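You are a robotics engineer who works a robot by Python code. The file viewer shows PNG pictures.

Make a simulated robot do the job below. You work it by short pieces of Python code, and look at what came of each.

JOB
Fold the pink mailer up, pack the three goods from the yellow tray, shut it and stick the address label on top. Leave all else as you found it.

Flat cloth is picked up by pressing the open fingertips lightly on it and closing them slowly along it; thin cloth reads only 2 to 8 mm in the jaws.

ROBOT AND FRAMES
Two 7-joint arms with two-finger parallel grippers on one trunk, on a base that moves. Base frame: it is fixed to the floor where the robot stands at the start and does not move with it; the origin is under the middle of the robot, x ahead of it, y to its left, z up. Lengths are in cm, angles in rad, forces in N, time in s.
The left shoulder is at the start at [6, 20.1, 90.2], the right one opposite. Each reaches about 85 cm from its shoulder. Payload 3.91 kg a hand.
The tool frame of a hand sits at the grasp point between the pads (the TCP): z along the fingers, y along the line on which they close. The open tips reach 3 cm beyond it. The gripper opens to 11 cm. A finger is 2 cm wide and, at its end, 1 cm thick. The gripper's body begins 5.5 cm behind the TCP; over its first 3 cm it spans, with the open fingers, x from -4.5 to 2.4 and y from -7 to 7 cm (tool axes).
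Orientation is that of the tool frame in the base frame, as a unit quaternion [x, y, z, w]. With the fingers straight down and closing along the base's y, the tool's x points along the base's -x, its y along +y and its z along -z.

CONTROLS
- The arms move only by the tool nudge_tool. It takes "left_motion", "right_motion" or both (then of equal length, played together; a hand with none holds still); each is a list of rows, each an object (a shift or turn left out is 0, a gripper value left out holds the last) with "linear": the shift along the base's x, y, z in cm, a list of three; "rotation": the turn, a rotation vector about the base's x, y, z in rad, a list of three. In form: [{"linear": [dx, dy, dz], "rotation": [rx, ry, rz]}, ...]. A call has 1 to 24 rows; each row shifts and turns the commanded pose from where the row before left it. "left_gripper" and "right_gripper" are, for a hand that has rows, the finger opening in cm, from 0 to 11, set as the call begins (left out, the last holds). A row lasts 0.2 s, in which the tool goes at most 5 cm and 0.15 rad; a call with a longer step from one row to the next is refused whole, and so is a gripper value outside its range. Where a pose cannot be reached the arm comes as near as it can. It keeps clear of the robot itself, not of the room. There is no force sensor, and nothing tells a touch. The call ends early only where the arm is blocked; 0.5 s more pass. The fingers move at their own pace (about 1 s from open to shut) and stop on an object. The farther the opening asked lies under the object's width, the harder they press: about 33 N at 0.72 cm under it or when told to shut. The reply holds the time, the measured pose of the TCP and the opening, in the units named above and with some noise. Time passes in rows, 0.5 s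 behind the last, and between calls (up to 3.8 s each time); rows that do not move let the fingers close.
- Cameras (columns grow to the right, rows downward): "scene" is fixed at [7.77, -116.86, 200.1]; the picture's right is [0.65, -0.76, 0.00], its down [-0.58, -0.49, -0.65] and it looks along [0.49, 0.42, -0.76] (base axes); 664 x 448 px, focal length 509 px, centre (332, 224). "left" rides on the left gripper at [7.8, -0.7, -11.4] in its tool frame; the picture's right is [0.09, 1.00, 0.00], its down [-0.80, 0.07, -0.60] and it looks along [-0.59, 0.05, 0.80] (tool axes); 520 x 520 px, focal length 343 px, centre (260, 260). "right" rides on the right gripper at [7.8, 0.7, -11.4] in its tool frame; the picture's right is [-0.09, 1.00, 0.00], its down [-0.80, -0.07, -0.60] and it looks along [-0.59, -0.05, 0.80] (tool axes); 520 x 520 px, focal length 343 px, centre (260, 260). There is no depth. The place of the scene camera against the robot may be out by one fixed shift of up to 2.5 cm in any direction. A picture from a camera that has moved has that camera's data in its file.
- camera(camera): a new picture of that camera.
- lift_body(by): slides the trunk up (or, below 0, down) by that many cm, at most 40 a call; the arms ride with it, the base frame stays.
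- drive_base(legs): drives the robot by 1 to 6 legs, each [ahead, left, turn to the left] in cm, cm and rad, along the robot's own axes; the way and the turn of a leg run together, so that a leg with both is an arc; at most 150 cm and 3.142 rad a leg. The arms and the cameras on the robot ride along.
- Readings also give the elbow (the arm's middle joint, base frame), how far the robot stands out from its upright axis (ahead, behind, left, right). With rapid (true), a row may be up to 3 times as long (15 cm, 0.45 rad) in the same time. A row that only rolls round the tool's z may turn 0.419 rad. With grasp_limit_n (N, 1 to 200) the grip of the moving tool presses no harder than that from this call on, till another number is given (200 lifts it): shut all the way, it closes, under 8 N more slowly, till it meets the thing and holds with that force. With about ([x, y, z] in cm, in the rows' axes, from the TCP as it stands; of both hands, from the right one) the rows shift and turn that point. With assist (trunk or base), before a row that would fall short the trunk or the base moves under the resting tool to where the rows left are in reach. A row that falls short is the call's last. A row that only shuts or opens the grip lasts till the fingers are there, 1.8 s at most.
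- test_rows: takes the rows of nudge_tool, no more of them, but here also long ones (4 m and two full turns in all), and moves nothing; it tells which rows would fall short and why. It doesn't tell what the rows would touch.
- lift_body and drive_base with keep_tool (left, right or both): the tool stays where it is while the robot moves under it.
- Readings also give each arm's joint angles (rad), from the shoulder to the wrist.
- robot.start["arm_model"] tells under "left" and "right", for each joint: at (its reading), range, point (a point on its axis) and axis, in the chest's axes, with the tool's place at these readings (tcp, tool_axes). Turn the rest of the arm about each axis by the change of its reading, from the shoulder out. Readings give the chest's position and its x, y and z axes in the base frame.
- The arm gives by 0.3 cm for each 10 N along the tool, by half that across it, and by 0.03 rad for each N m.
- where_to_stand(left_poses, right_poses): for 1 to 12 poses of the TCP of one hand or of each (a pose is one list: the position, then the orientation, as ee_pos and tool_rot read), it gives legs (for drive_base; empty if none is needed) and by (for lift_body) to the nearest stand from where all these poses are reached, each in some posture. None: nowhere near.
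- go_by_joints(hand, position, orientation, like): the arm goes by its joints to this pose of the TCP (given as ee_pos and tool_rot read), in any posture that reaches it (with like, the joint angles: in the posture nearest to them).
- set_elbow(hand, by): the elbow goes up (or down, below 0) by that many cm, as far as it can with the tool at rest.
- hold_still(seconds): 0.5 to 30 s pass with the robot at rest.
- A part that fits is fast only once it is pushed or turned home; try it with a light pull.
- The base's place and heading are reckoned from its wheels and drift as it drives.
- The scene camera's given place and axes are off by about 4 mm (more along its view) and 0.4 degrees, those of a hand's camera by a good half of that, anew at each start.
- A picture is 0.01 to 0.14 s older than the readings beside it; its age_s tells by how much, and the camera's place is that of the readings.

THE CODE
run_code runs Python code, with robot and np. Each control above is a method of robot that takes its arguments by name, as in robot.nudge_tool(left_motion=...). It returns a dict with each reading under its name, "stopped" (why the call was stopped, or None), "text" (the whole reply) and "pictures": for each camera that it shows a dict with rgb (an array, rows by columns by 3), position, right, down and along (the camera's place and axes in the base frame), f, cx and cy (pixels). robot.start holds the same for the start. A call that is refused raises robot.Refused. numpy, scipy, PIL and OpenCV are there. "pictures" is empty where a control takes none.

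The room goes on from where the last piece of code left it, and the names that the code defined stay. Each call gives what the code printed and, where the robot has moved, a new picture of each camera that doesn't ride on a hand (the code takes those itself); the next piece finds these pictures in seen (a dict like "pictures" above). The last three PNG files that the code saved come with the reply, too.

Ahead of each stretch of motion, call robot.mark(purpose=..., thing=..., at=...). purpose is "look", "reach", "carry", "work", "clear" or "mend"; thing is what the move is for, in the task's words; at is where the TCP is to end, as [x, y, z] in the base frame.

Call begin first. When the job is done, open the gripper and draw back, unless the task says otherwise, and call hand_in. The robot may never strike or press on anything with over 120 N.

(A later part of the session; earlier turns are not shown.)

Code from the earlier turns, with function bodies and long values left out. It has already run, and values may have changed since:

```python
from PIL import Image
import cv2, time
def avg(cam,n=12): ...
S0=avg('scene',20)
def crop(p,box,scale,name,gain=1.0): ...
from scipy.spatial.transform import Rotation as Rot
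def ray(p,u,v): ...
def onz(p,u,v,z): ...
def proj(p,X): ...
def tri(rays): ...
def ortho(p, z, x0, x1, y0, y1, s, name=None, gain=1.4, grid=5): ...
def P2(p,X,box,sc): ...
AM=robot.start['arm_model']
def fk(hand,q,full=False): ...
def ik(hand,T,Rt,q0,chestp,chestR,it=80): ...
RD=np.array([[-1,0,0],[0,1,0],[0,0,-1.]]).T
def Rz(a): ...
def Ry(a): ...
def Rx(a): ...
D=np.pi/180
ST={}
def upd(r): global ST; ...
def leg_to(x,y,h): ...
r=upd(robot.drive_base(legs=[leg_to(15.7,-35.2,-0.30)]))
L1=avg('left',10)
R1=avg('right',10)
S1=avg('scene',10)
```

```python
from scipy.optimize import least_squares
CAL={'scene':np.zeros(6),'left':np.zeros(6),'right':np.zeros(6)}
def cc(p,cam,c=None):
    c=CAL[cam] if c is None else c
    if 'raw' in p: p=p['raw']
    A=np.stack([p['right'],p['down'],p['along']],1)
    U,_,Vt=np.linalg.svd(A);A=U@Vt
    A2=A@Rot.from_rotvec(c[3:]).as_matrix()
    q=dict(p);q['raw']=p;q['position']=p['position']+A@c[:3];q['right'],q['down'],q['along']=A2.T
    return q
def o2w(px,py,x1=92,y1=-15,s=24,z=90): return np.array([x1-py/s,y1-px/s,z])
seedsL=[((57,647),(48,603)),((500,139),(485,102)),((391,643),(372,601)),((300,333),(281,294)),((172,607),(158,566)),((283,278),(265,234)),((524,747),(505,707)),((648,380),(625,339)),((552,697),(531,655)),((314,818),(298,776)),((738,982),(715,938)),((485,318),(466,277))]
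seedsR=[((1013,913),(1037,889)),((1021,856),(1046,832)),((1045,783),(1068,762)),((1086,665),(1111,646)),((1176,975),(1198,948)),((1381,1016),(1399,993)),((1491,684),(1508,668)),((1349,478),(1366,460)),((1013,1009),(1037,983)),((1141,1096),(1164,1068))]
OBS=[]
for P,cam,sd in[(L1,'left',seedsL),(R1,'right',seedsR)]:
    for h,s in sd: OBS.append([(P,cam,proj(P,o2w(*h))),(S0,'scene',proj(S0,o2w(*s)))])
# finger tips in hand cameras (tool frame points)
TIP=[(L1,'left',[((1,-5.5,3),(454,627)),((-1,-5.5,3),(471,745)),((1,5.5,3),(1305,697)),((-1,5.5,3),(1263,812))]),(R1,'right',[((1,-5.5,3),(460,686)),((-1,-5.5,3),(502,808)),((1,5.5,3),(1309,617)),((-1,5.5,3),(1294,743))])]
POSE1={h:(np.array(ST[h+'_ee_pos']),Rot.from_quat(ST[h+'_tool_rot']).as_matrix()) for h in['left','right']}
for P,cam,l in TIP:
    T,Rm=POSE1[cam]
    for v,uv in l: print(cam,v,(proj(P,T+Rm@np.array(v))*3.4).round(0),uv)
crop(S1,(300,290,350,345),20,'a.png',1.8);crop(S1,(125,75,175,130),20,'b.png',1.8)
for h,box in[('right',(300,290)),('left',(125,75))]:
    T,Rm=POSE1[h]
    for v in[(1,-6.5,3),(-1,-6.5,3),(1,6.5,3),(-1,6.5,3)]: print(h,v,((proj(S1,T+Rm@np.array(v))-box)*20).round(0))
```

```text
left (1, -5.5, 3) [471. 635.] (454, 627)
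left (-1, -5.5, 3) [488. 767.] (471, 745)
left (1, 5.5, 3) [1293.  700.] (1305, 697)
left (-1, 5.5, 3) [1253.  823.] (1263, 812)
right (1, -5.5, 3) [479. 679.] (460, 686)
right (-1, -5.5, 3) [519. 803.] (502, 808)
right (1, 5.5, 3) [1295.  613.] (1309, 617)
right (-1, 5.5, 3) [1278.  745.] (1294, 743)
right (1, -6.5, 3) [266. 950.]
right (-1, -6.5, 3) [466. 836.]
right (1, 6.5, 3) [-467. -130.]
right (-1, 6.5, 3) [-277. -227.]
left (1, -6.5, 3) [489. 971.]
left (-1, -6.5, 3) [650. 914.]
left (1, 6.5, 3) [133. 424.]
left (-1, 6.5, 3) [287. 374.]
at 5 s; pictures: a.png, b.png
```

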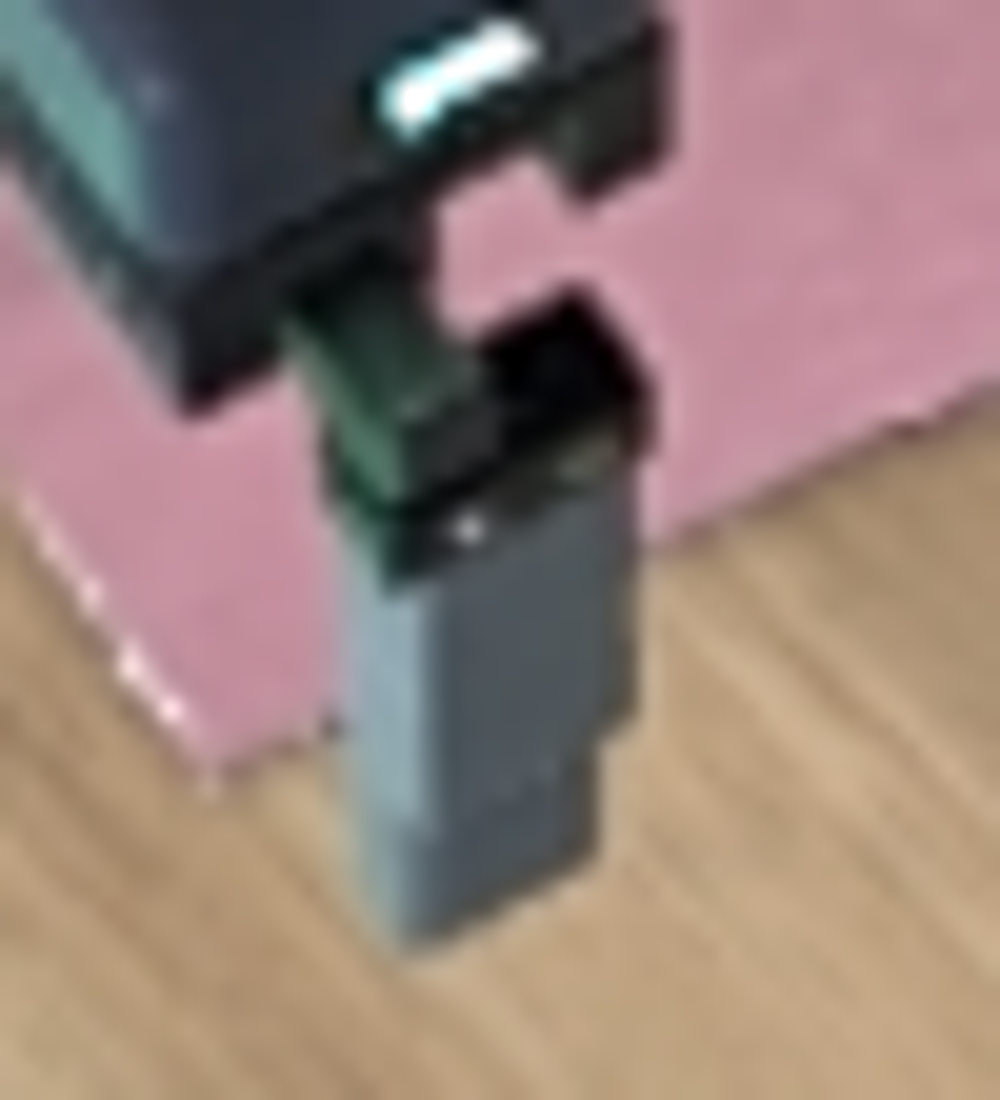

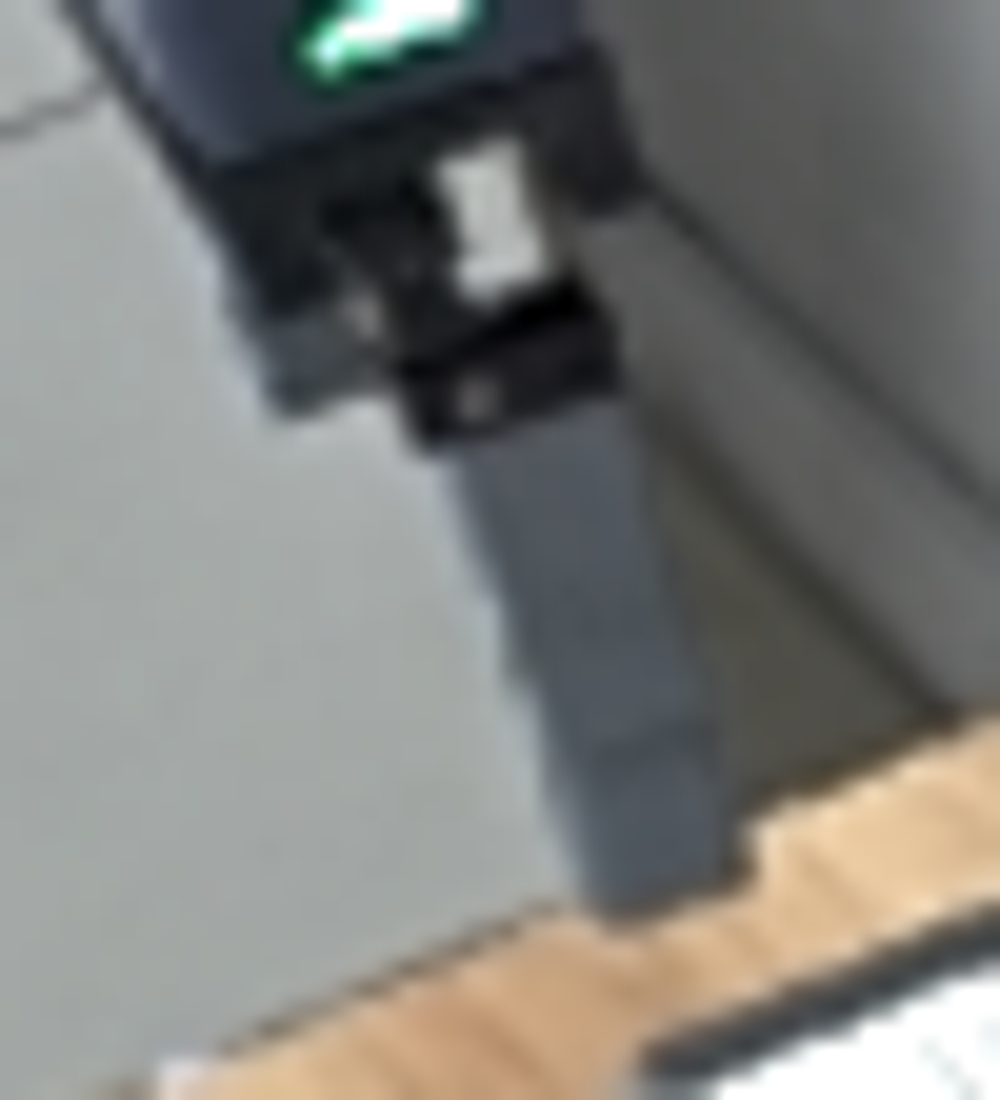

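```python
def avg(cam,n=10):
    ps=[robot.camera(camera=cam)['pictures'][cam] for i in range(n)]
    p=dict(ps[-1])
    for k in['rgb','position','right','down','along']: p[k]=np.mean([np.asarray(q[k],float) for q in ps],0)
    p['sd']=(np.std([q['position'] for q in ps],0),np.std([q['along'] for q in ps],0))
    p['cam']=cam
    return p
L1b=avg('left',20);R1b=avg('right',20)
print(L1b['sd'],L1b['position']-L1['position'],L1b['along']-L1['along'])
for P,Q in[(L1,L1b),(R1,R1b)]:
    for k in['position','right','down','along']:P[k]=Q[k]
SO=[('right',(1,-6.6,3),(300+405/20,290+958/20)),('right',(-1,-6.6,3),(300+600/20,290+858/20)),('left',(1,-6.6,3),(125+603/20,75+925/20)),('left',(-1,-6.6,3),(125+752/20,75+878/20))]
def resid(x):
    c={'scene':x[0:6],'left':x[6:12],'right':x[12:18]};z=x[18];g,tz,w=x[19:22];r=[]
    for ob in OBS:
        pts=[onz(cc(P,cam,c[cam]),*uv,z) for P,cam,uv in ob]
        r+=list((pts[0]-pts[1])[:2]/0.12)
    for P,cam,l in TIP:
        T,Rm=POSE1[cam]
        for v,uv in l: r+=list((proj(cc(P,cam,c[cam]),T+Rm@np.array([v[0]*w,np.sign(v[1])*g,tz]))-np.array(uv)/3.4)/1.5)
    for h,v,uv in SO:
        T,Rm=POSE1[h]; r+=list((proj(cc(S1,'scene',c['scene']),T+Rm@np.array([v[0]*w,-g-.9,tz]))-uv)/0.8)
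    r+=list(c['scene']/[1.6,1.6,1.6,.006,.006,.006])
    for h in['left','right']: r+=list(c[h]/[.15,.15,.25,.003,.003,.003])
    r+=[(g-5.55)/.15,(tz-3)/.15,(w-1)/.08]
    return np.array(r)
x0=np.r_[np.zeros(18),91,5.5,3,1]
sol=least_squares(resid,x0);x=sol.x
print(x.round(4));print(np.sqrt(np.diag(np.linalg.inv(sol.jac.T@sol.jac))).round(3));print(sol.fun.round(1))
CAL={'scene':x[0:6],'left':x[6:12],'right':x[12:18]};ZB=x[18]
```

```text
(array([1.42108547e-14, 3.55271368e-15, 5.68434189e-14]), array([2.22044605e-16, 1.38777878e-17, 2.22044605e-16])) [ 1.42108547e-14 -3.55271368e-15  5.68434189e-14] [ 2.22044605e-16 -1.38777878e-17 -2.22044605e-16]
[-5.59700e-01 -1.40400e-01  8.68500e-01 -2.50000e-03 -7.50000e-03
 -8.00000e-04  2.29000e-02  1.39900e-01  1.26000e-01 -1.00000e-03
  4.00000e-04 -9.00000e-04  2.77000e-02 -4.68000e-02  2.42100e-01
  1.00000e-04 -1.00000e-04  3.00000e-04  9.14198e+01  5.62980e+00
  2.94380e+00  9.37800e-01]
[0.302 0.35  0.339 0.003 0.003 0.002 0.057 0.074 0.137 0.002 0.003 0.002
 0.054 0.075 0.132 0.002 0.002 0.002 0.186 0.047 0.112 0.025]
[-0.3  1.5  0.5  1.2  0.  -0.4  0.4 -0.9  0.5  0.3 -1.4 -0.6  0.9  0.2
 -0.5 -0.8  0.  -0.4  0.6  0.3 -0.  -0.2 -0.5 -0.1  0.1 -0.1 -0.2  0.2
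  0.4 -0.4  0.5  0.4 -0.9  0.3  0.3  0.2  0.9  0.1 -0.4 -1.  -0.2 -0.
 -0.6  0.5  0.1 -0.1  0.2  1.3 -0.3 -0.5  0.3 -0.1  0.2  0.2 -0.3 -0.8
  0.3  0.2 -0.2  0.2  0.4 -0.   0.  -0.5 -0.2  0.9 -0.   0.5 -0.3 -0.1
  0.5 -0.4 -1.2 -0.1  0.2  0.9  0.5 -0.3  0.1 -0.3  0.2 -0.3  1.   0.
 -0.   0.1  0.5 -0.4 -0.8]
at 5 s; pictures: none, as the robot has not moved
```

```python
S0c=cc(S0,'scene');L1c=cc(L1,'left');R1c=cc(R1,'right')
def s2w(px,py): return onz(S0c,*proj(S0,o2w(px,py)),ZB)
slots=np.array([s2w(*p) for p in[(531,655),(552,582),(593,467),(614,395),(1046,832),(1068,762),(1111,646),(1132,577)]])
C=slots.mean(0);vv=slots[:4].mean(0)-slots[4:].mean(0);uu=slots[[2,3,6,7]].mean(0)-slots[[0,1,4,5]].mean(0)
print(C,np.arctan2(-vv[0],vv[1]),np.arctan2(uu[1],uu[0]),np.linalg.norm(vv))
BOX={'c':np.array([C[0],C[1],ZB]),'a':np.arctan2(-vv[0],vv[1])}
def B(u,v,h=0): return BOX['c']+Rz(BOX['a'])@np.array([u,v,h])
def toB(X): return (np.asarray(X)-BOX['c'])@Rz(BOX['a'])
def orthoB(p,h,u0,u1,v0,v1,s,name=None,gain=1.3,grid=2):
    us=u1-(np.arange(int((u1-u0)*s))+.5)/s; vs=v1-(np.arange(int((v1-v0)*s))+.5)/s
    V,U=np.meshgrid(vs,us)
    P=BOX['c']+np.stack([U,V,np.full_like(U,h)],-1)@Rz(BOX['a']).T
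    uv=proj(p,P).astype(np.float32)-0.5
    im=cv2.remap(np.clip(p['rgb']*gain,0,255).astype(np.uint8),uv[...,0],uv[...,1],cv2.INTER_CUBIC)
    if grid:
        for x in np.arange(np.ceil(u0/grid)*grid,u1,grid):
            for y in np.arange(np.ceil(v0/grid)*grid,v1,grid):
                cv2.drawMarker(im,(int((v1-y)*s),int((u1-x)*s)),(0,0,255),cv2.MARKER_CROSS,5,1)
            cv2.putText(im,'%g'%x,(2,int((u1-x)*s)+4),0,0.45,(0,0,255),1)
        for y in np.arange(np.ceil(v0/grid)*grid,v1,grid):
            cv2.putText(im,'%g'%y,(int((v1-y)*s)-10,14),0,0.45,(0,0,255),1)
    if name: Image.fromarray(im).save(name)
    return im
orthoB(S0c,0,-20,42,-30,30,25,'a.png',1.5)
orthoB(L1c,0,-18,20,-2,30,35,'b.png',1.1)
orthoB(R1c,0,-18,20,-30,2,35,'c.png',1.2);
```

```text
[ 64.47516644 -49.50197384  91.41983328] -0.3289979618097621 -0.3258184242541203 22.360026828237892
at 5 s; pictures: a.png, b.png, c.png
```

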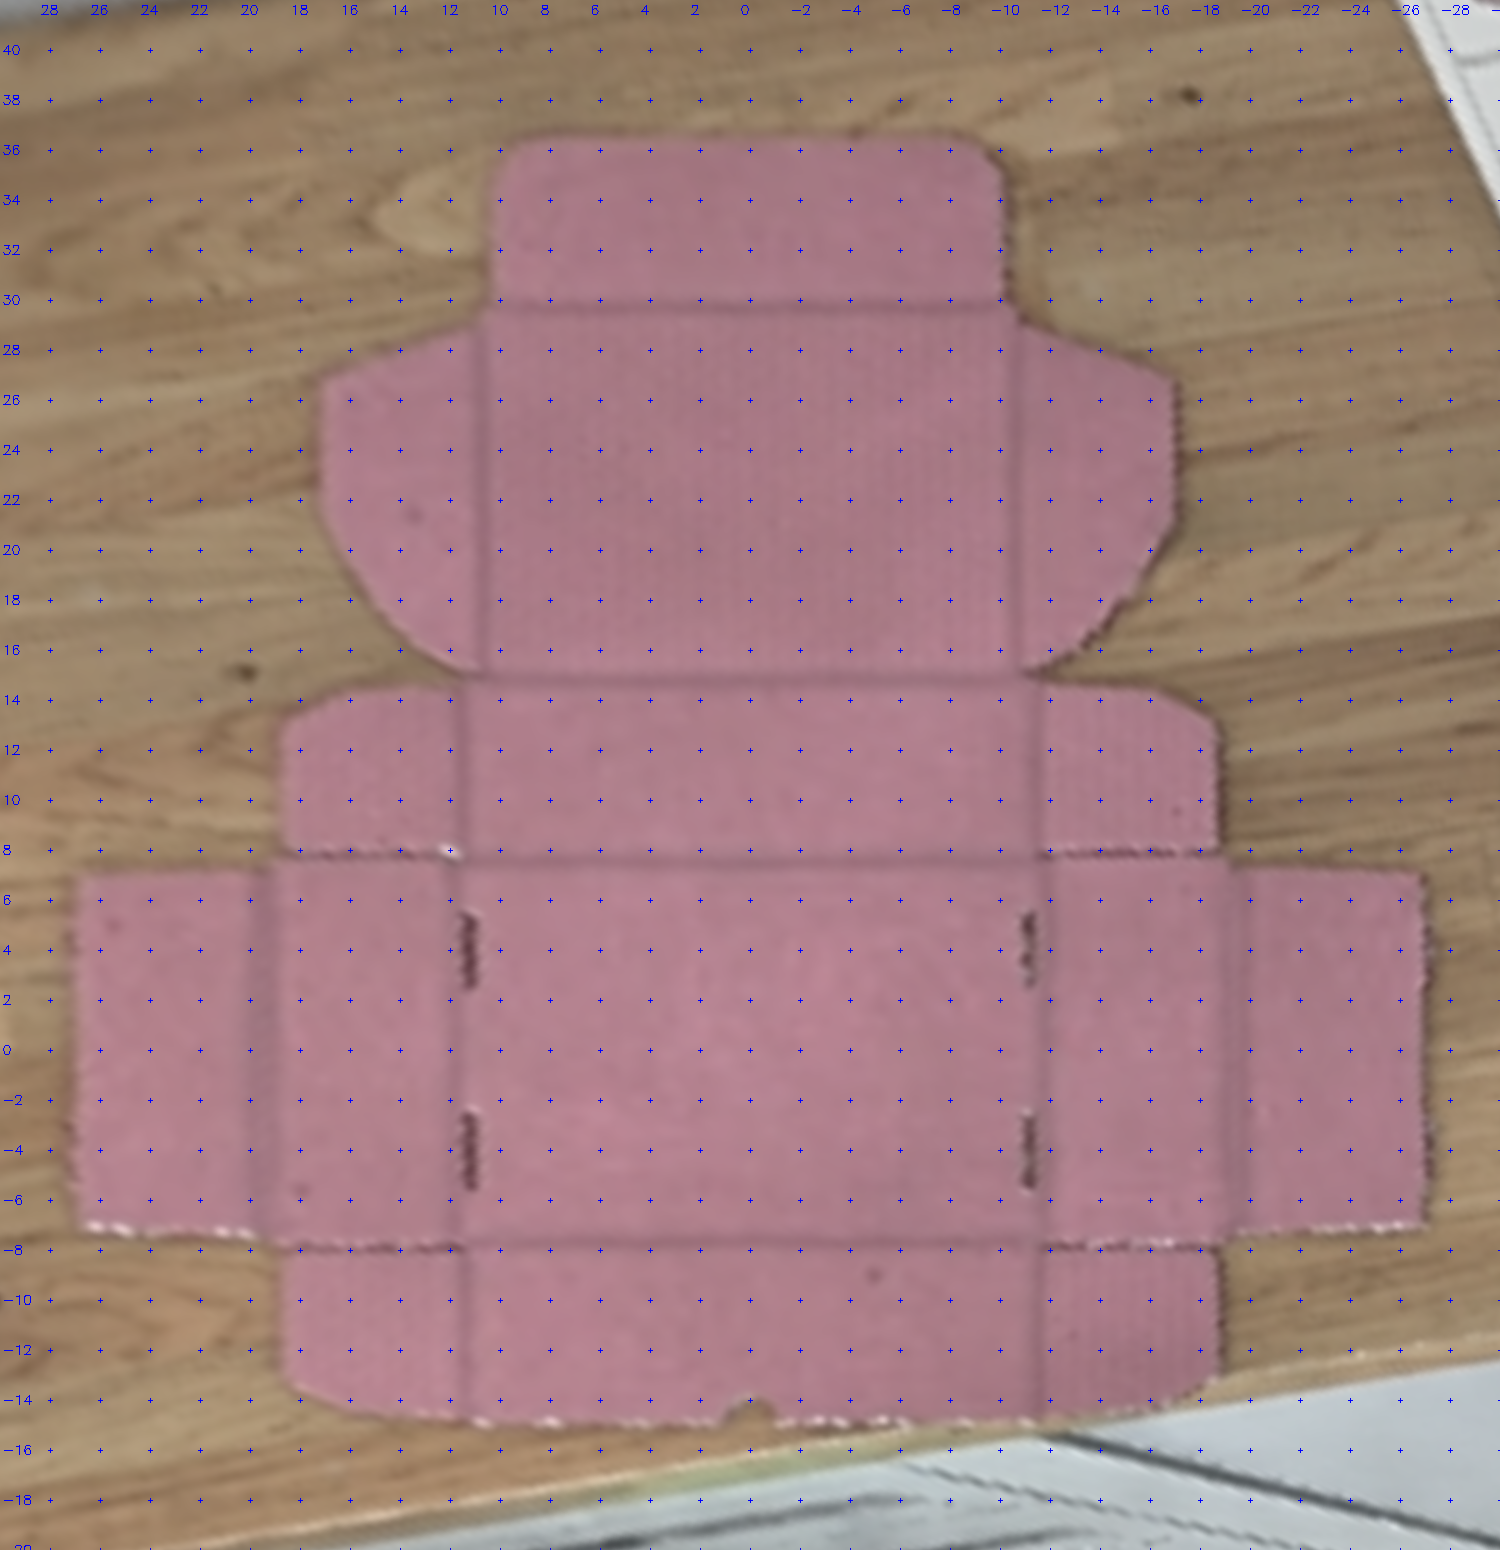

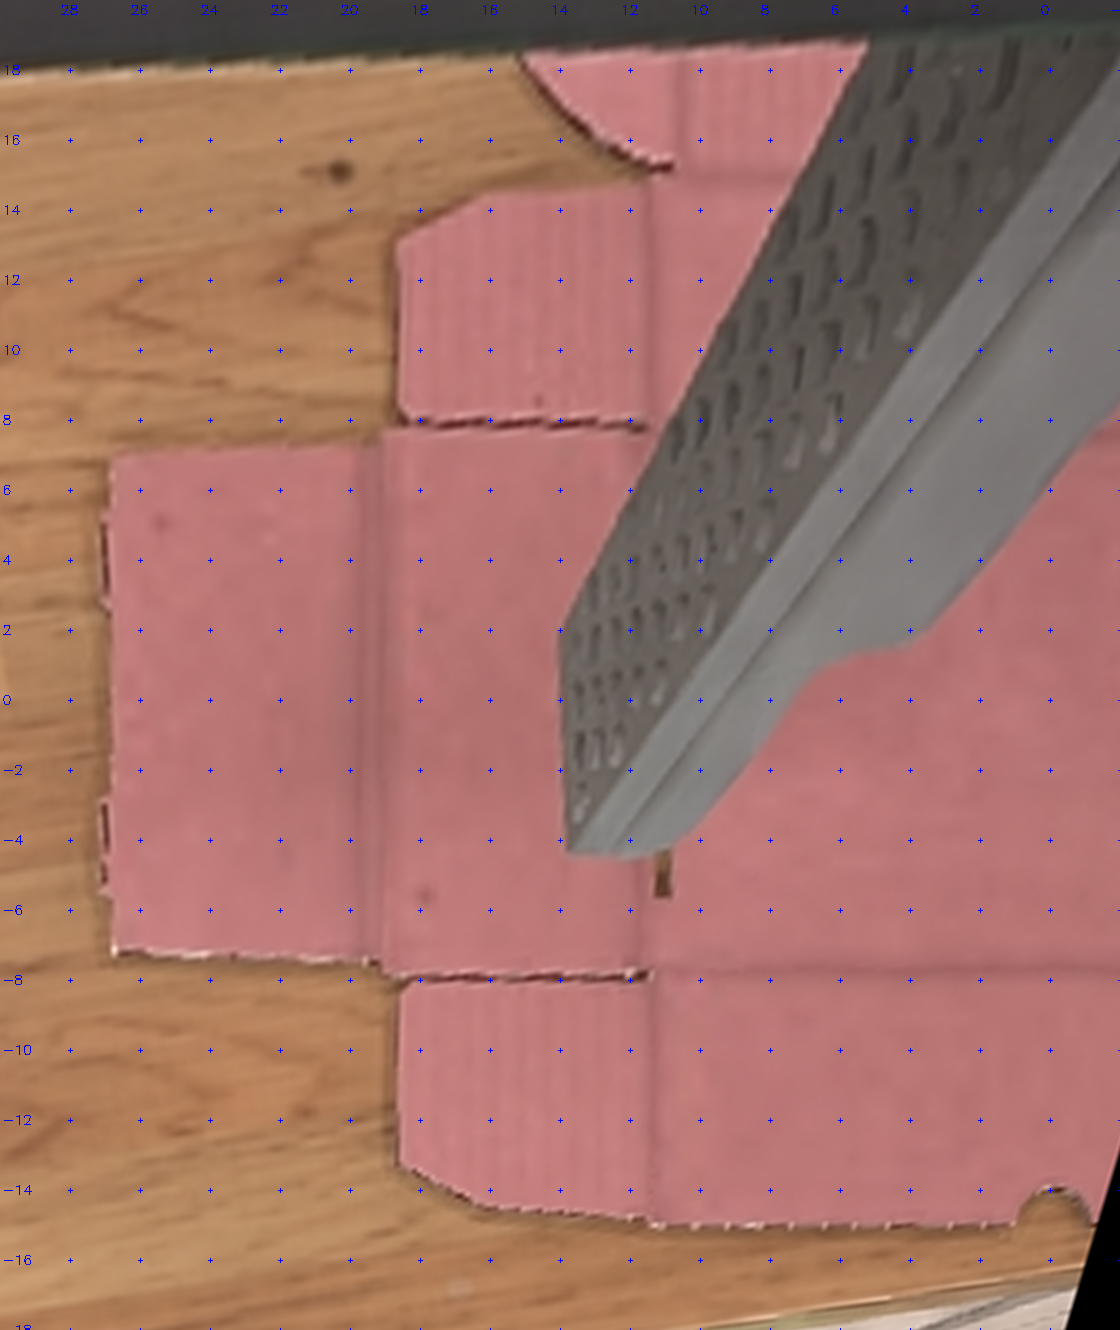

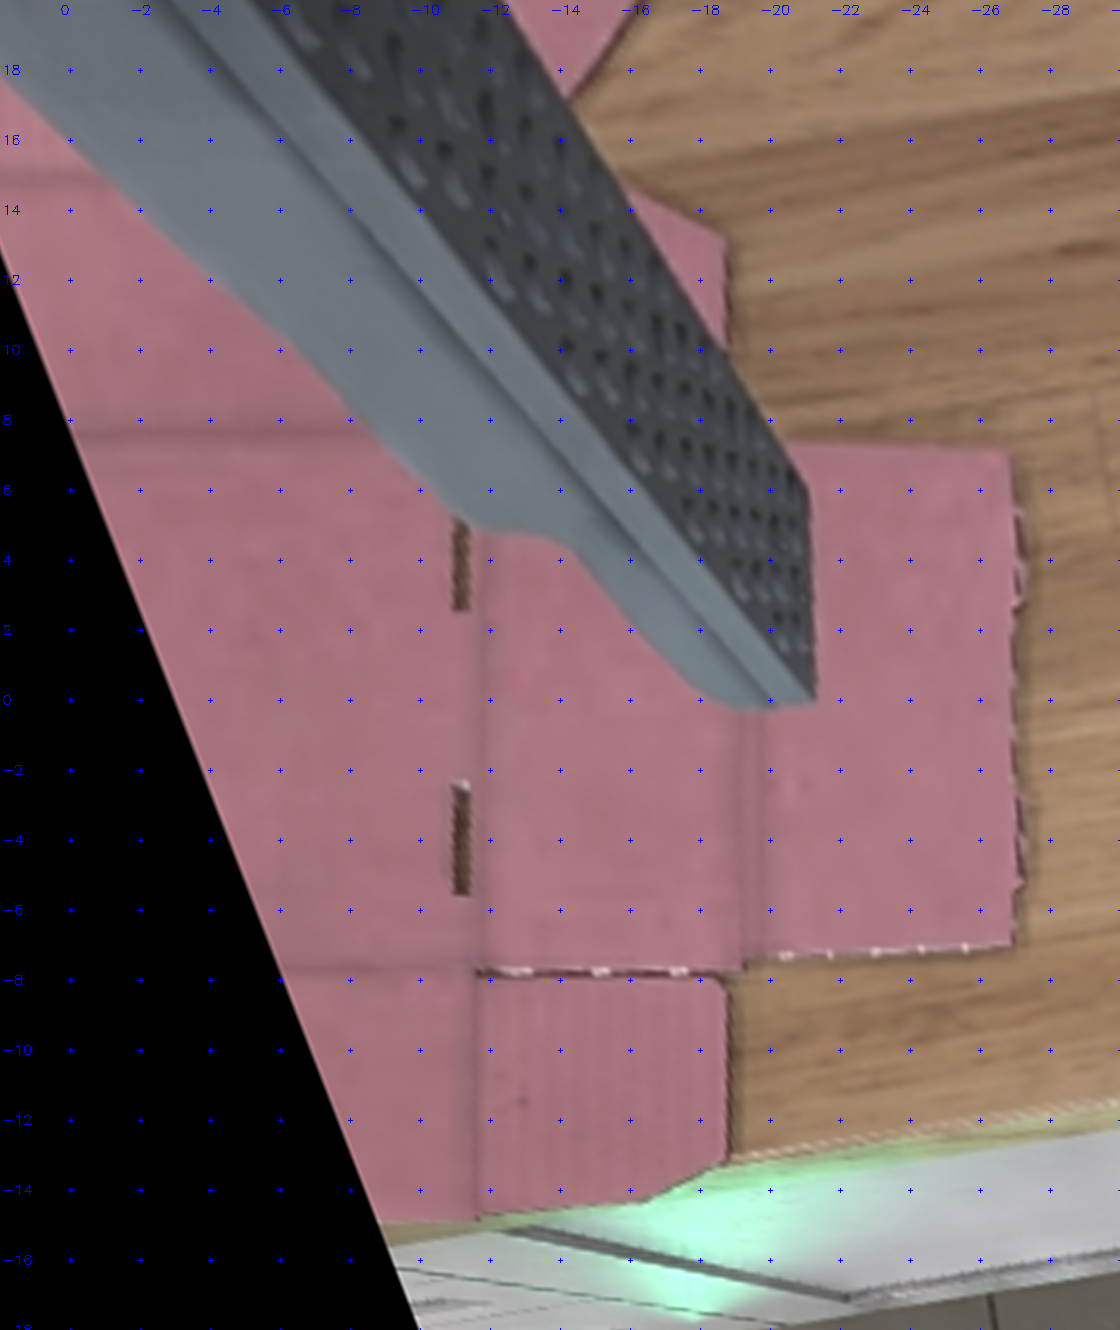

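```python
from scipy.spatial.transform import Slerp
from scipy.interpolate import PchipInterpolator
def meas(h): return np.array(ST[h+'_ee_pos'],float),Rot.from_quat(ST[h+'_tool_rot']).as_matrix()
CMD={h:meas(h) for h in['left','right']}
def Rb(yaw=0,pitch=0,roll=0): return Rz(BOX['a'])@Ry(-pitch*D)@Rx(roll*D)@Rz(yaw*D)@RD
def at(P,R,tp): return (np.asarray(P)-R@np.array(tp,float),R)   # pose that puts tool point tp at P
def rv(Ra,Rc): return Rot.from_matrix(Rc@Ra.T).as_rotvec()
def path(p0,keys,n=None,v=4.2,w=0.135,ease=True):
    ks=[p0]+list(keys)
    c=np.r_[0,np.cumsum([max(np.linalg.norm(b[0]-a[0])/v,np.linalg.norm(rv(a[1],b[1]))/w,1e-3) for a,b in zip(ks,ks[1:])])]
    pi=PchipInterpolator(c,np.array([k[0] for k in ks]));sl=Slerp(c,Rot.from_matrix([k[1] for k in ks]))
    def gen(n):
        w_=np.ones(n)
        if ease and n>=4: w_[0]=.6;w_[-1]=.45;w_[-2]=.85
        s=np.minimum(np.cumsum(w_)/w_.sum()*c[-1],c[-1])
        return [(pi(t),sl(t).as_matrix()) for t in s]
    if n is None:
        n=max(1,int(np.ceil(c[-1])))
        while True:
            o=gen(n);q=[p0]+o
            if max(np.linalg.norm(b[0]-a[0]) for a,b in zip(q,q[1:]))<4.95 and max(np.linalg.norm(rv(a[1],b[1])) for a,b in zip(q,q[1:]))<.149:break
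            n+=1
    return gen(n)
def rows(h,ps):
    q=[CMD[h]]+list(ps)
    return [{'linear':[float(x) for x in b[0]-a[0]],'rotation':[float(x) for x in rv(a[1],b[1])]} for a,b in zip(q,q[1:])]
def rep():
    for h in['left','right']:
        T,R=meas(h);print(h,'box',toB(T).round(2),'err',((T-CMD[h][0])@Rz(BOX['a'])).round(2),(rv(CMD[h][1],R)@Rz(BOX['a'])).round(3),'g',ST[h+'_grip_width'],'q',np.round(ST[h+'_joint angles'],2))
def go(L=None,R=None,lg=None,rg=None,test=False,quiet=False,**kw):
    n=max(len(L or []),len(R or []))
    if L: L=list(L)+[L[-1]]*(n-len(L))
    if R: R=list(R)+[R[-1]]*(n-len(R))
    if test:
        a={}
        if L:a['left_motion']=rows('left',L[:24])
        if R:a['right_motion']=rows('right',R[:24])
        print(robot.test_rows(**a)['text']);return
    k=int(np.ceil(n/24));m=int(np.ceil(n/k))
    for i in range(0,n,m):
        a=dict(kw)
        for h,P,g in[('left',L,lg),('right',R,rg)]:
            if P:
                a[h+'_motion']=rows(h,P[i:i+m])
                if g is not None:a[h+'_gripper']=float(g)
        r=upd(robot.nudge_tool(**a))
        for h,P in[('left',L),('right',R)]:
            if P:CMD[h]=P[i:i+m][-1]
        if r['stopped']:
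            print('STOPPED',r['stopped']);print(r['text']);rep();raise RuntimeError('stopped')
    if not quiet: print('t',ST['time_s'],'chest',ST['chest position']);rep()
    return r
def mark(purpose,thing,pose): robot.mark(purpose=purpose,thing=thing,at=[round(float(x),1) for x in pose[0]])
Lh=at(B(1.5,6,3),Rb(0,0,0),(0,0,3))
Rf=Rb(90,20,12)
Rh=at(B(-20.5,-8,4),Rf,(0,3.5,3))
PR=path(CMD['right'],[Rh]);PL=path(CMD['left'],[(Lh[0]+[0,3,8],Lh[1]),Lh],n=len(PR))
print(len(PR));go(PL,PR,test=True)
```

```text
12
every row is in reach
at 5 s; pictures: scene
```

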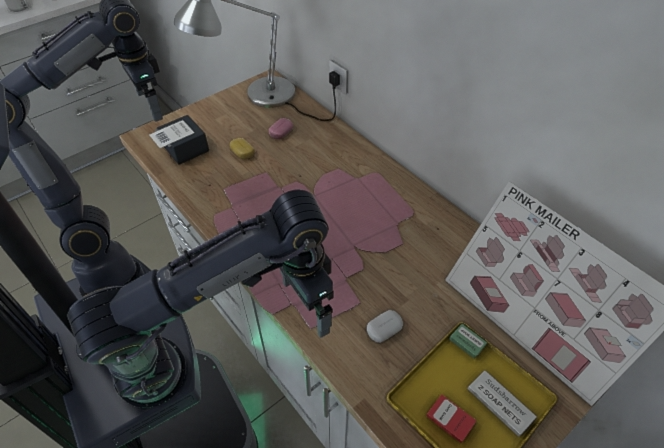

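```python
PR=path(CMD['right'],[Rh],n=14);PL=path(CMD['left'],[(Lh[0]+[0,3,8],Lh[1]),Lh],n=14)
mark('reach','pink mailer',Lh)
go(PL,PR,lg=6,rg=7)
def snap(cam,n=6): return cc(avg(cam,n),cam)
L2=snap('left');R2=snap('right');S2=snap('scene')
crop(L2,(0,0,520,330),3,'a.png',1.1);crop(R2,(0,0,520,330),3,'b.png',1.2)
```

```text
t 8.8 chest [16.38, -35.27, 103.22]
left box [1.41 5.92 5.94] err [-0.09 -0.08 -0.06] [-0.004  0.001  0.002] g 6.0 q [-0.32  0.73  0.1   1.38 -0.41  1.2   0.54]
right box [-18.31  -8.83   8.  ] err [-0.1  -0.21  0.05] [0.002 0.004 0.004] g 7.01 q [-0.31  0.02  0.3   2.35 -0.55  0.63 -0.6 ]
at 9 s; pictures: scene, a.png, b.png
```

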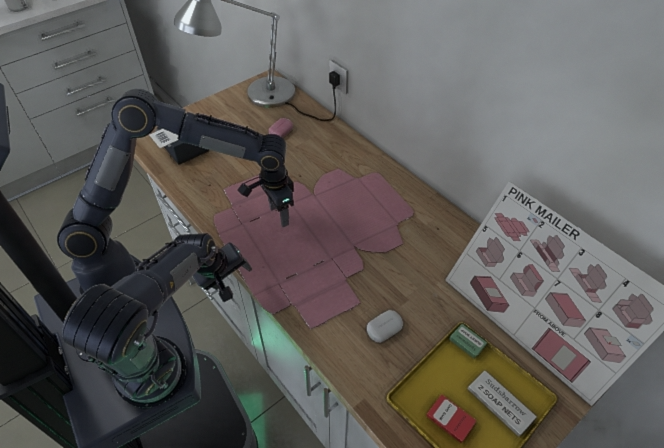

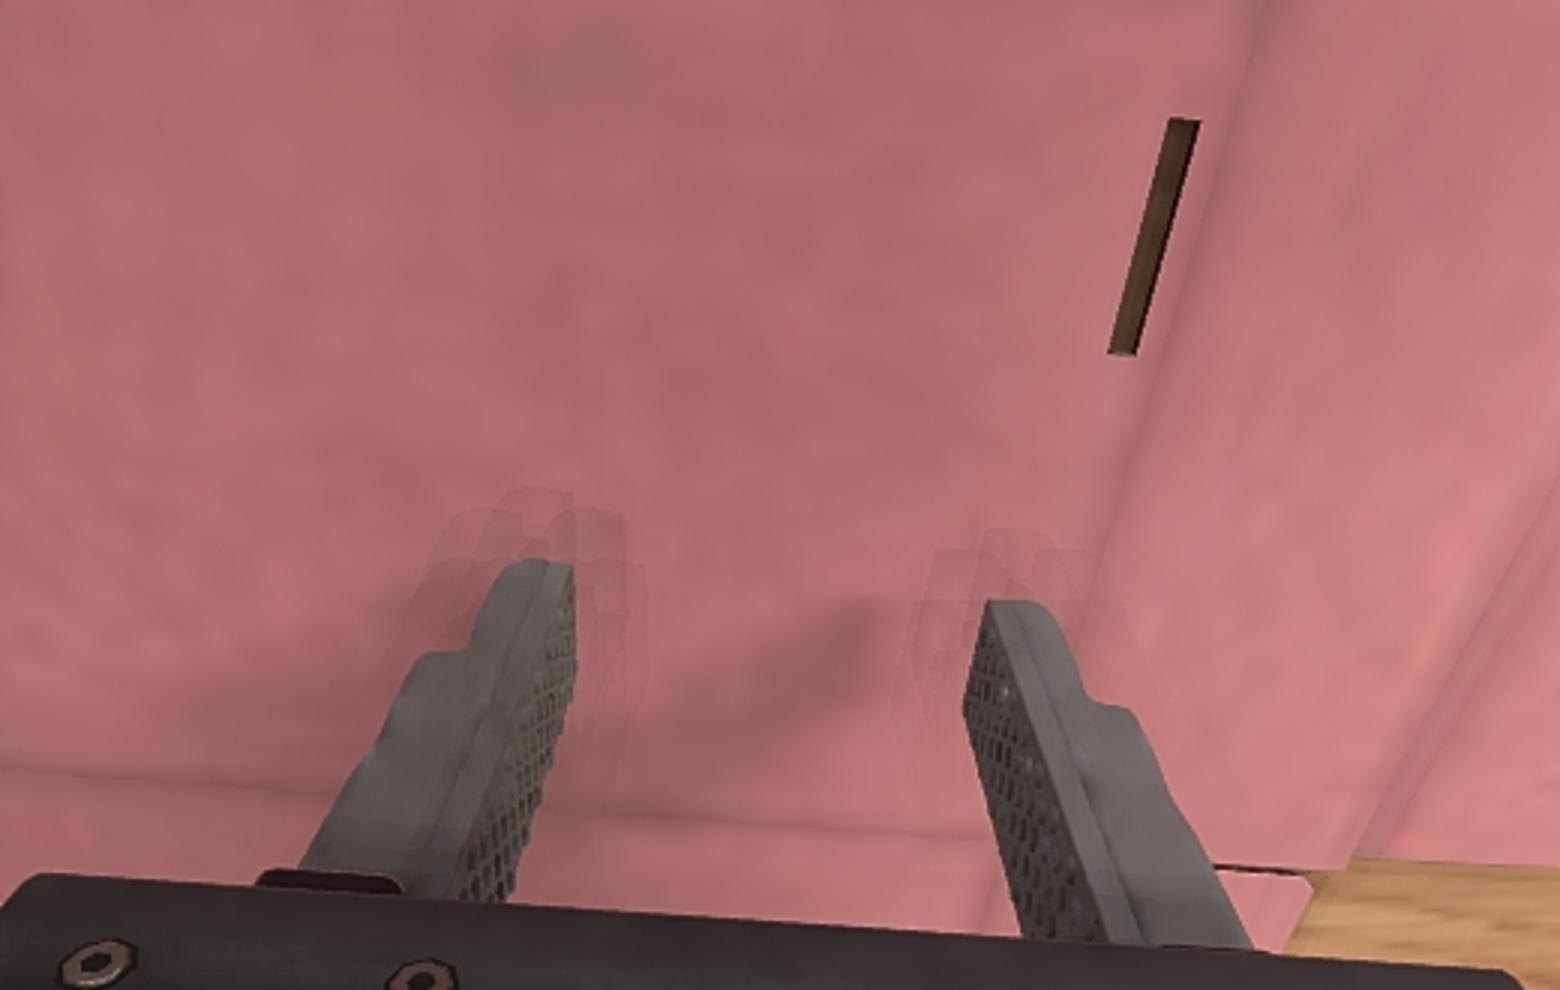

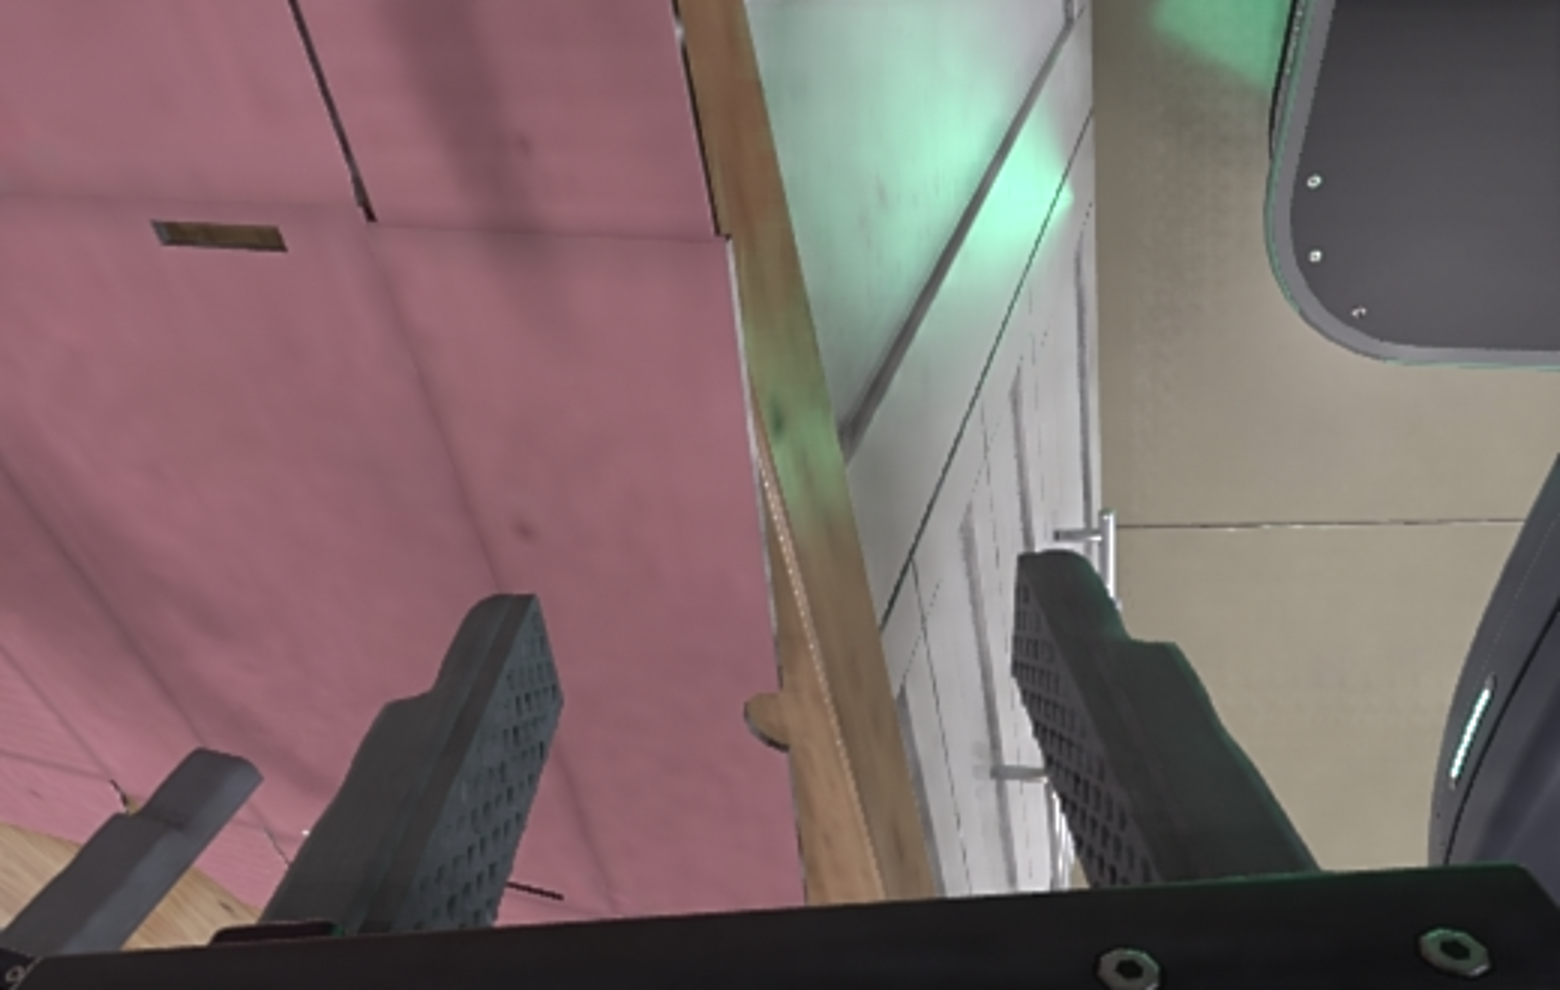

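```python
def hinge(p,ax,ang):
    R=Rot.from_rotvec(np.array(ax,float)*ang*D).as_matrix();M=np.eye(4);M[:3,:3]=R;M[:3,3]=np.array(p)-R@np.array(p,float);return M
ANG=dict(front=0,back=0,lid=0,tuck=0,**{k+s:0 for k in['fe','be','out','in','dust'] for s in'LR'})
def model(A=None):
    a=dict(ANG);a.update(A or{});P={}
    def add(n,M,pts):
        q=np.array([[x,y,0,1] for x,y in pts],float);P[n]=(q@M.T)[:,:3]
    I=np.eye(4)
    add('floor',I,[(-7.65,-11.75),(7.65,-11.75),(7.65,11.75),(-7.65,11.75)])
    F=hinge((-7.65,0,0),(0,1,0),a['front']);add('front',F,[(-7.65,-11.45),(-15,-11.45),(-15,-1.05),(-14.25,-.75),(-13.95,0),(-14.25,.75),(-15,1.05),(-15,11.45),(-7.65,11.45)])
    K=hinge((7.65,0,0),(0,-1,0),a['back']);add('back',K,[(7.65,-11.45),(14.85,-11.45),(14.85,11.45),(7.65,11.45)])
    Ld=K@hinge((14.85,0,0),(0,-1,0),a['lid']);add('lid',Ld,[(14.85,-10.7),(29.7,-10.7),(29.7,10.7),(14.85,10.7)])
    T=Ld@hinge((29.7,0,0),(0,-1,0),a['tuck']);add('tuck',T,[(29.7,-10.3),(34.7,-10.3),(36.1,-9.7),(36.7,-8.3),(36.7,8.3),(36.1,9.7),(34.7,10.3),(29.7,10.3)])
    for S,s in[('L',1),('R',-1)]:
        add('fe'+S,F@hinge((0,11.45*s,0),(s,0,0),a['fe'+S]),[(-7.95,11.45*s),(-8,18.35*s),(-8.3,18.65*s),(-13.2,18.65*s),(-14.45,16.3*s),(-14.8,11.45*s)])
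        add('be'+S,K@hinge((0,11.45*s,0),(s,0,0),a['be'+S]),[(7.95,11.45*s),(8,18.35*s),(8.3,18.65*s),(13.2,18.65*s),(14.45,16.3*s),(14.8,11.45*s)])
        add('dust'+S,Ld@hinge((0,10.7*s,0),(s,0,0),a['dust'+S]),[(15.15,10.7*s),(15.6,12.5*s),(17.2,14.5*s),(19,15.9*s),(21.2,17.1*s),(26.9,17.15*s),(29.1,10.7*s)])
        O=hinge((0,11.75*s,0),(s,0,0),a['out'+S]);add('out'+S,O,[(-7.75,11.75*s),(-7.75,19.2*s),(7.75,19.2*s),(7.75,11.75*s)])
        N=O@hinge((0,19.2*s,0),(s,0,0),a['in'+S]/2)@hinge((0,19.75*s,0),(s,0,0),a['in'+S]/2);add('in'+S,N,[(-7.35,19.75*s),(-7.1,26.85*s),(7.1,26.85*s),(7.35,19.75*s)])
        for k,t in[('a',1),('b',-1)]: add('slot'+k+S,I,[(2.45*t,10.93*s),(5.55*t,10.93*s),(5.55*t,11.38*s),(2.45*t,11.38*s)])
    return P
def over(p,name,A=None,box=None,sc=3,gain=1.2,extra=None,only=None):
    if box is None: box=(0,0,520,330) if p['cam']!='scene' else (200,120,430,340)
    I=np.array(crop(p,box,sc,name,gain))
    def px(X): return (proj(p,X)-box[:2])*sc
    for n,q in model(A).items():
        if only and not any(n.startswith(o) for o in only):continue
        W=BOX['c']+q@Rz(BOX['a']).T
        for a,b in zip(W,np.roll(W,-1,0)):
            m=max(2,int(np.linalg.norm(a-b)/0.4));X=a+np.linspace(0,1,m)[:,None]*(b-a)
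            X=X[(X-p['position'])@p['along']>2]
            for x,y in px(X):
                if -5<x<4000 and -5<y<4000: cv2.circle(I,(int(x),int(y)),1,(0,255,255),-1)
    for X in (extra if extra is not None else []):
        x,y=px(X);cv2.circle(I,(int(x),int(y)),3,(255,255,0),-1)
    Image.fromarray(I).save(name)
over(L2,'a.png');over(R2,'b.png')
for uv in[(1170,117),(1200,120),(1108,352),(1136,354),(1345,870),(1313,890)]: print('L',toB(onz(L2,uv[0]/3,uv[1]/3,ZB)).round(2), toB(onz(L2,uv[0]/3,uv[1]/3,ZB-.3)).round(2))
for uv in[(150,220),(165,245),(277,226),(287,252),(373,220),(728,237),(520,530),(745,712)]: print('R',toB(onz(R2,uv[0]/3,uv[1]/3,ZB)).round(2), toB(onz(R2,uv[0]/3,uv[1]/3,ZB-.3)).round(2))
```

```text
L [-5.6  10.85  0.  ] [-5.59 10.95 -0.3 ]
L [-5.61 11.28  0.  ] [-5.6  11.39 -0.3 ]
L [-2.43 10.86  0.  ] [-2.36 10.96 -0.3 ]
L [-2.44 11.31  0.  ] [-2.37 11.42 -0.3 ]
L [ 7.83 19.18  0.  ] [ 8.08 19.41 -0.3 ]
L [ 8.48 18.71  0.  ] [ 8.74 18.94 -0.3 ]
R [ -2.42 -11.66   0.  ] [ -2.07 -11.54  -0.3 ]
R [ -2.49 -11.19   0.  ] [ -2.13 -11.05  -0.3 ]
R [ -5.56 -11.67   0.  ] [ -5.26 -11.55  -0.3 ]
R [ -5.53 -11.19   0.  ] [ -5.24 -11.06  -0.3 ]
R [ -7.85 -11.87   0.  ] [ -7.59 -11.74  -0.3 ]
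R [-14.88 -11.87   0.  ] [-14.75 -11.75  -0.3 ]
R [-8.86 -5.21  0.  ] [-8.62 -4.97 -0.3 ]
R [-13.84  -0.49   0.  ] [-13.7   -0.17  -0.3 ]
at 9 s; pictures: a.png, b.png
```

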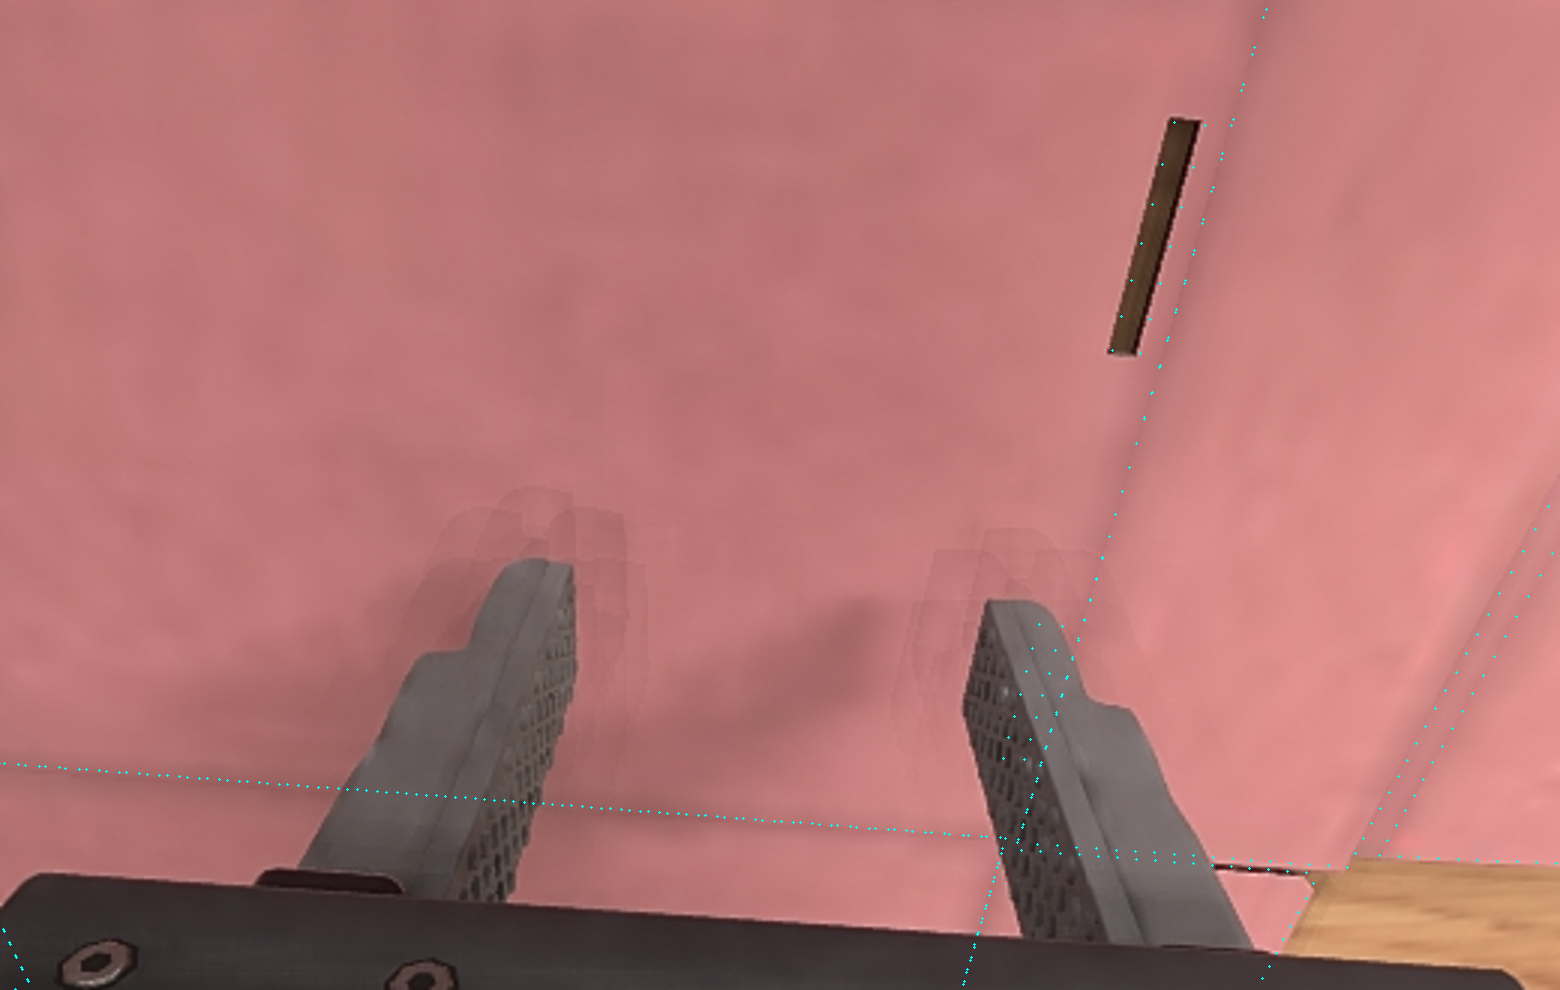

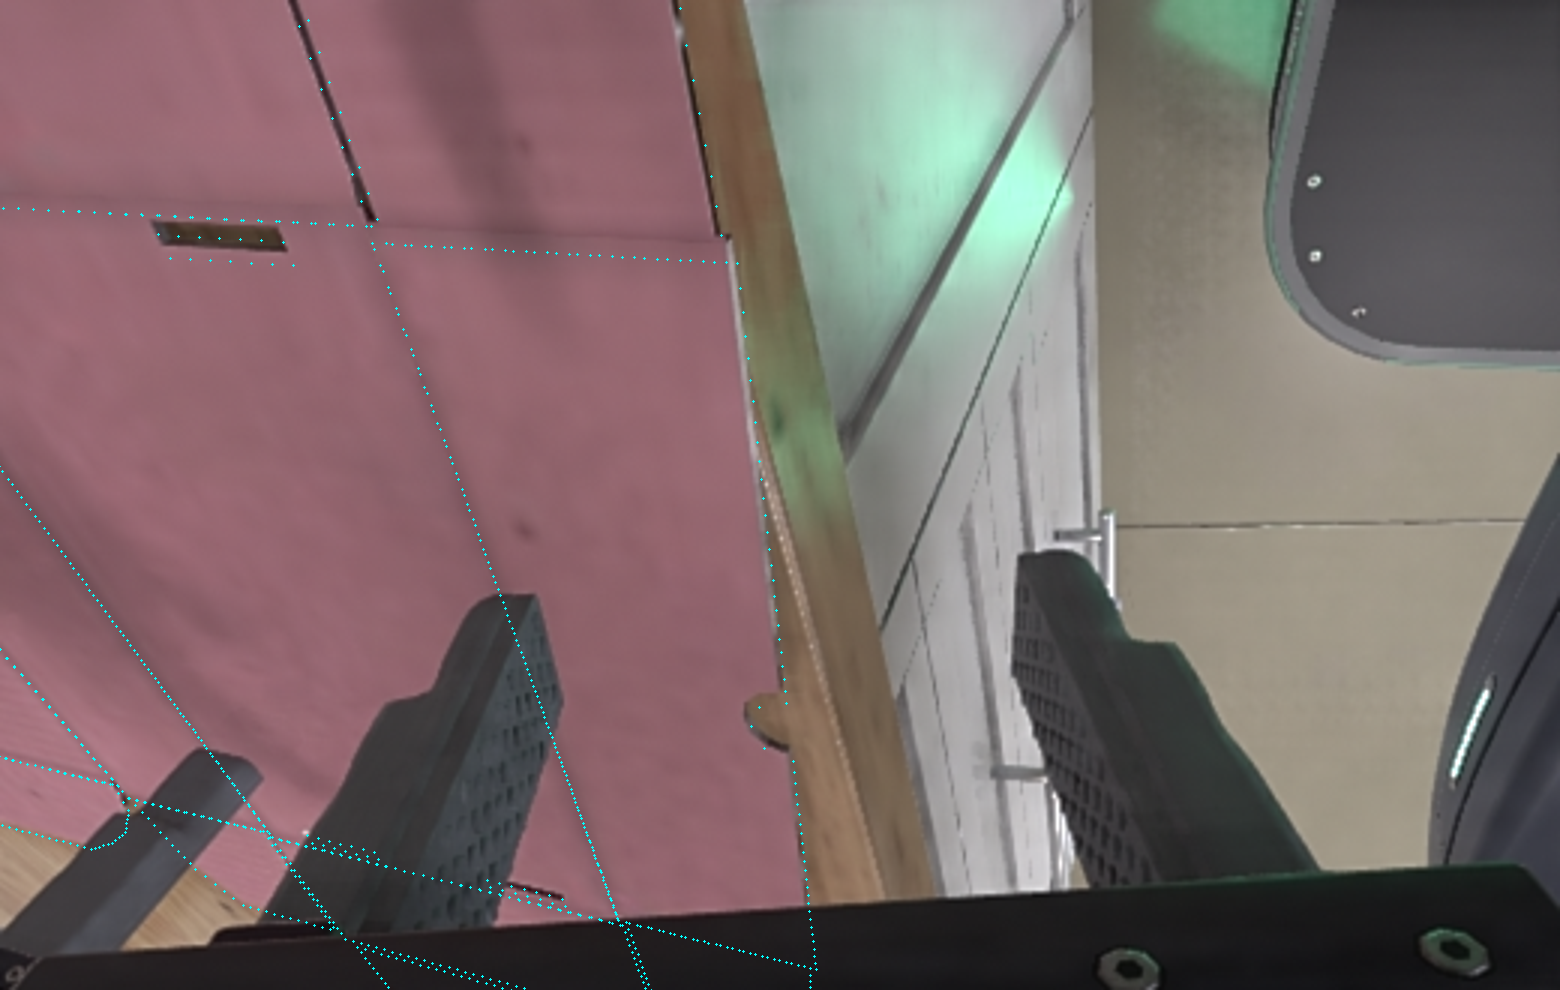

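```python
Lp=at(B(1.6,6,-0.2),Rb(0,0,0),(0,0,3))
mark('work','pink mailer',Lp)
go(L=path(CMD['left'],[Lp],n=4))
```

```text
t 9.9 chest [16.39, -35.28, 103.23]
left box [1.59 6.1  2.87] err [-0.01  0.1   0.07] [-0.004  0.001  0.002] g 6.0 q [-0.3   0.77  0.08  1.42 -0.42  1.12  0.55]
right box [-18.31  -8.84   7.99] err [-0.1  -0.21  0.04] [0.002 0.004 0.004] g 7.01 q [-0.31  0.02  0.3   2.35 -0.55  0.63 -0.6 ]
at 10 s; pictures: scene
```

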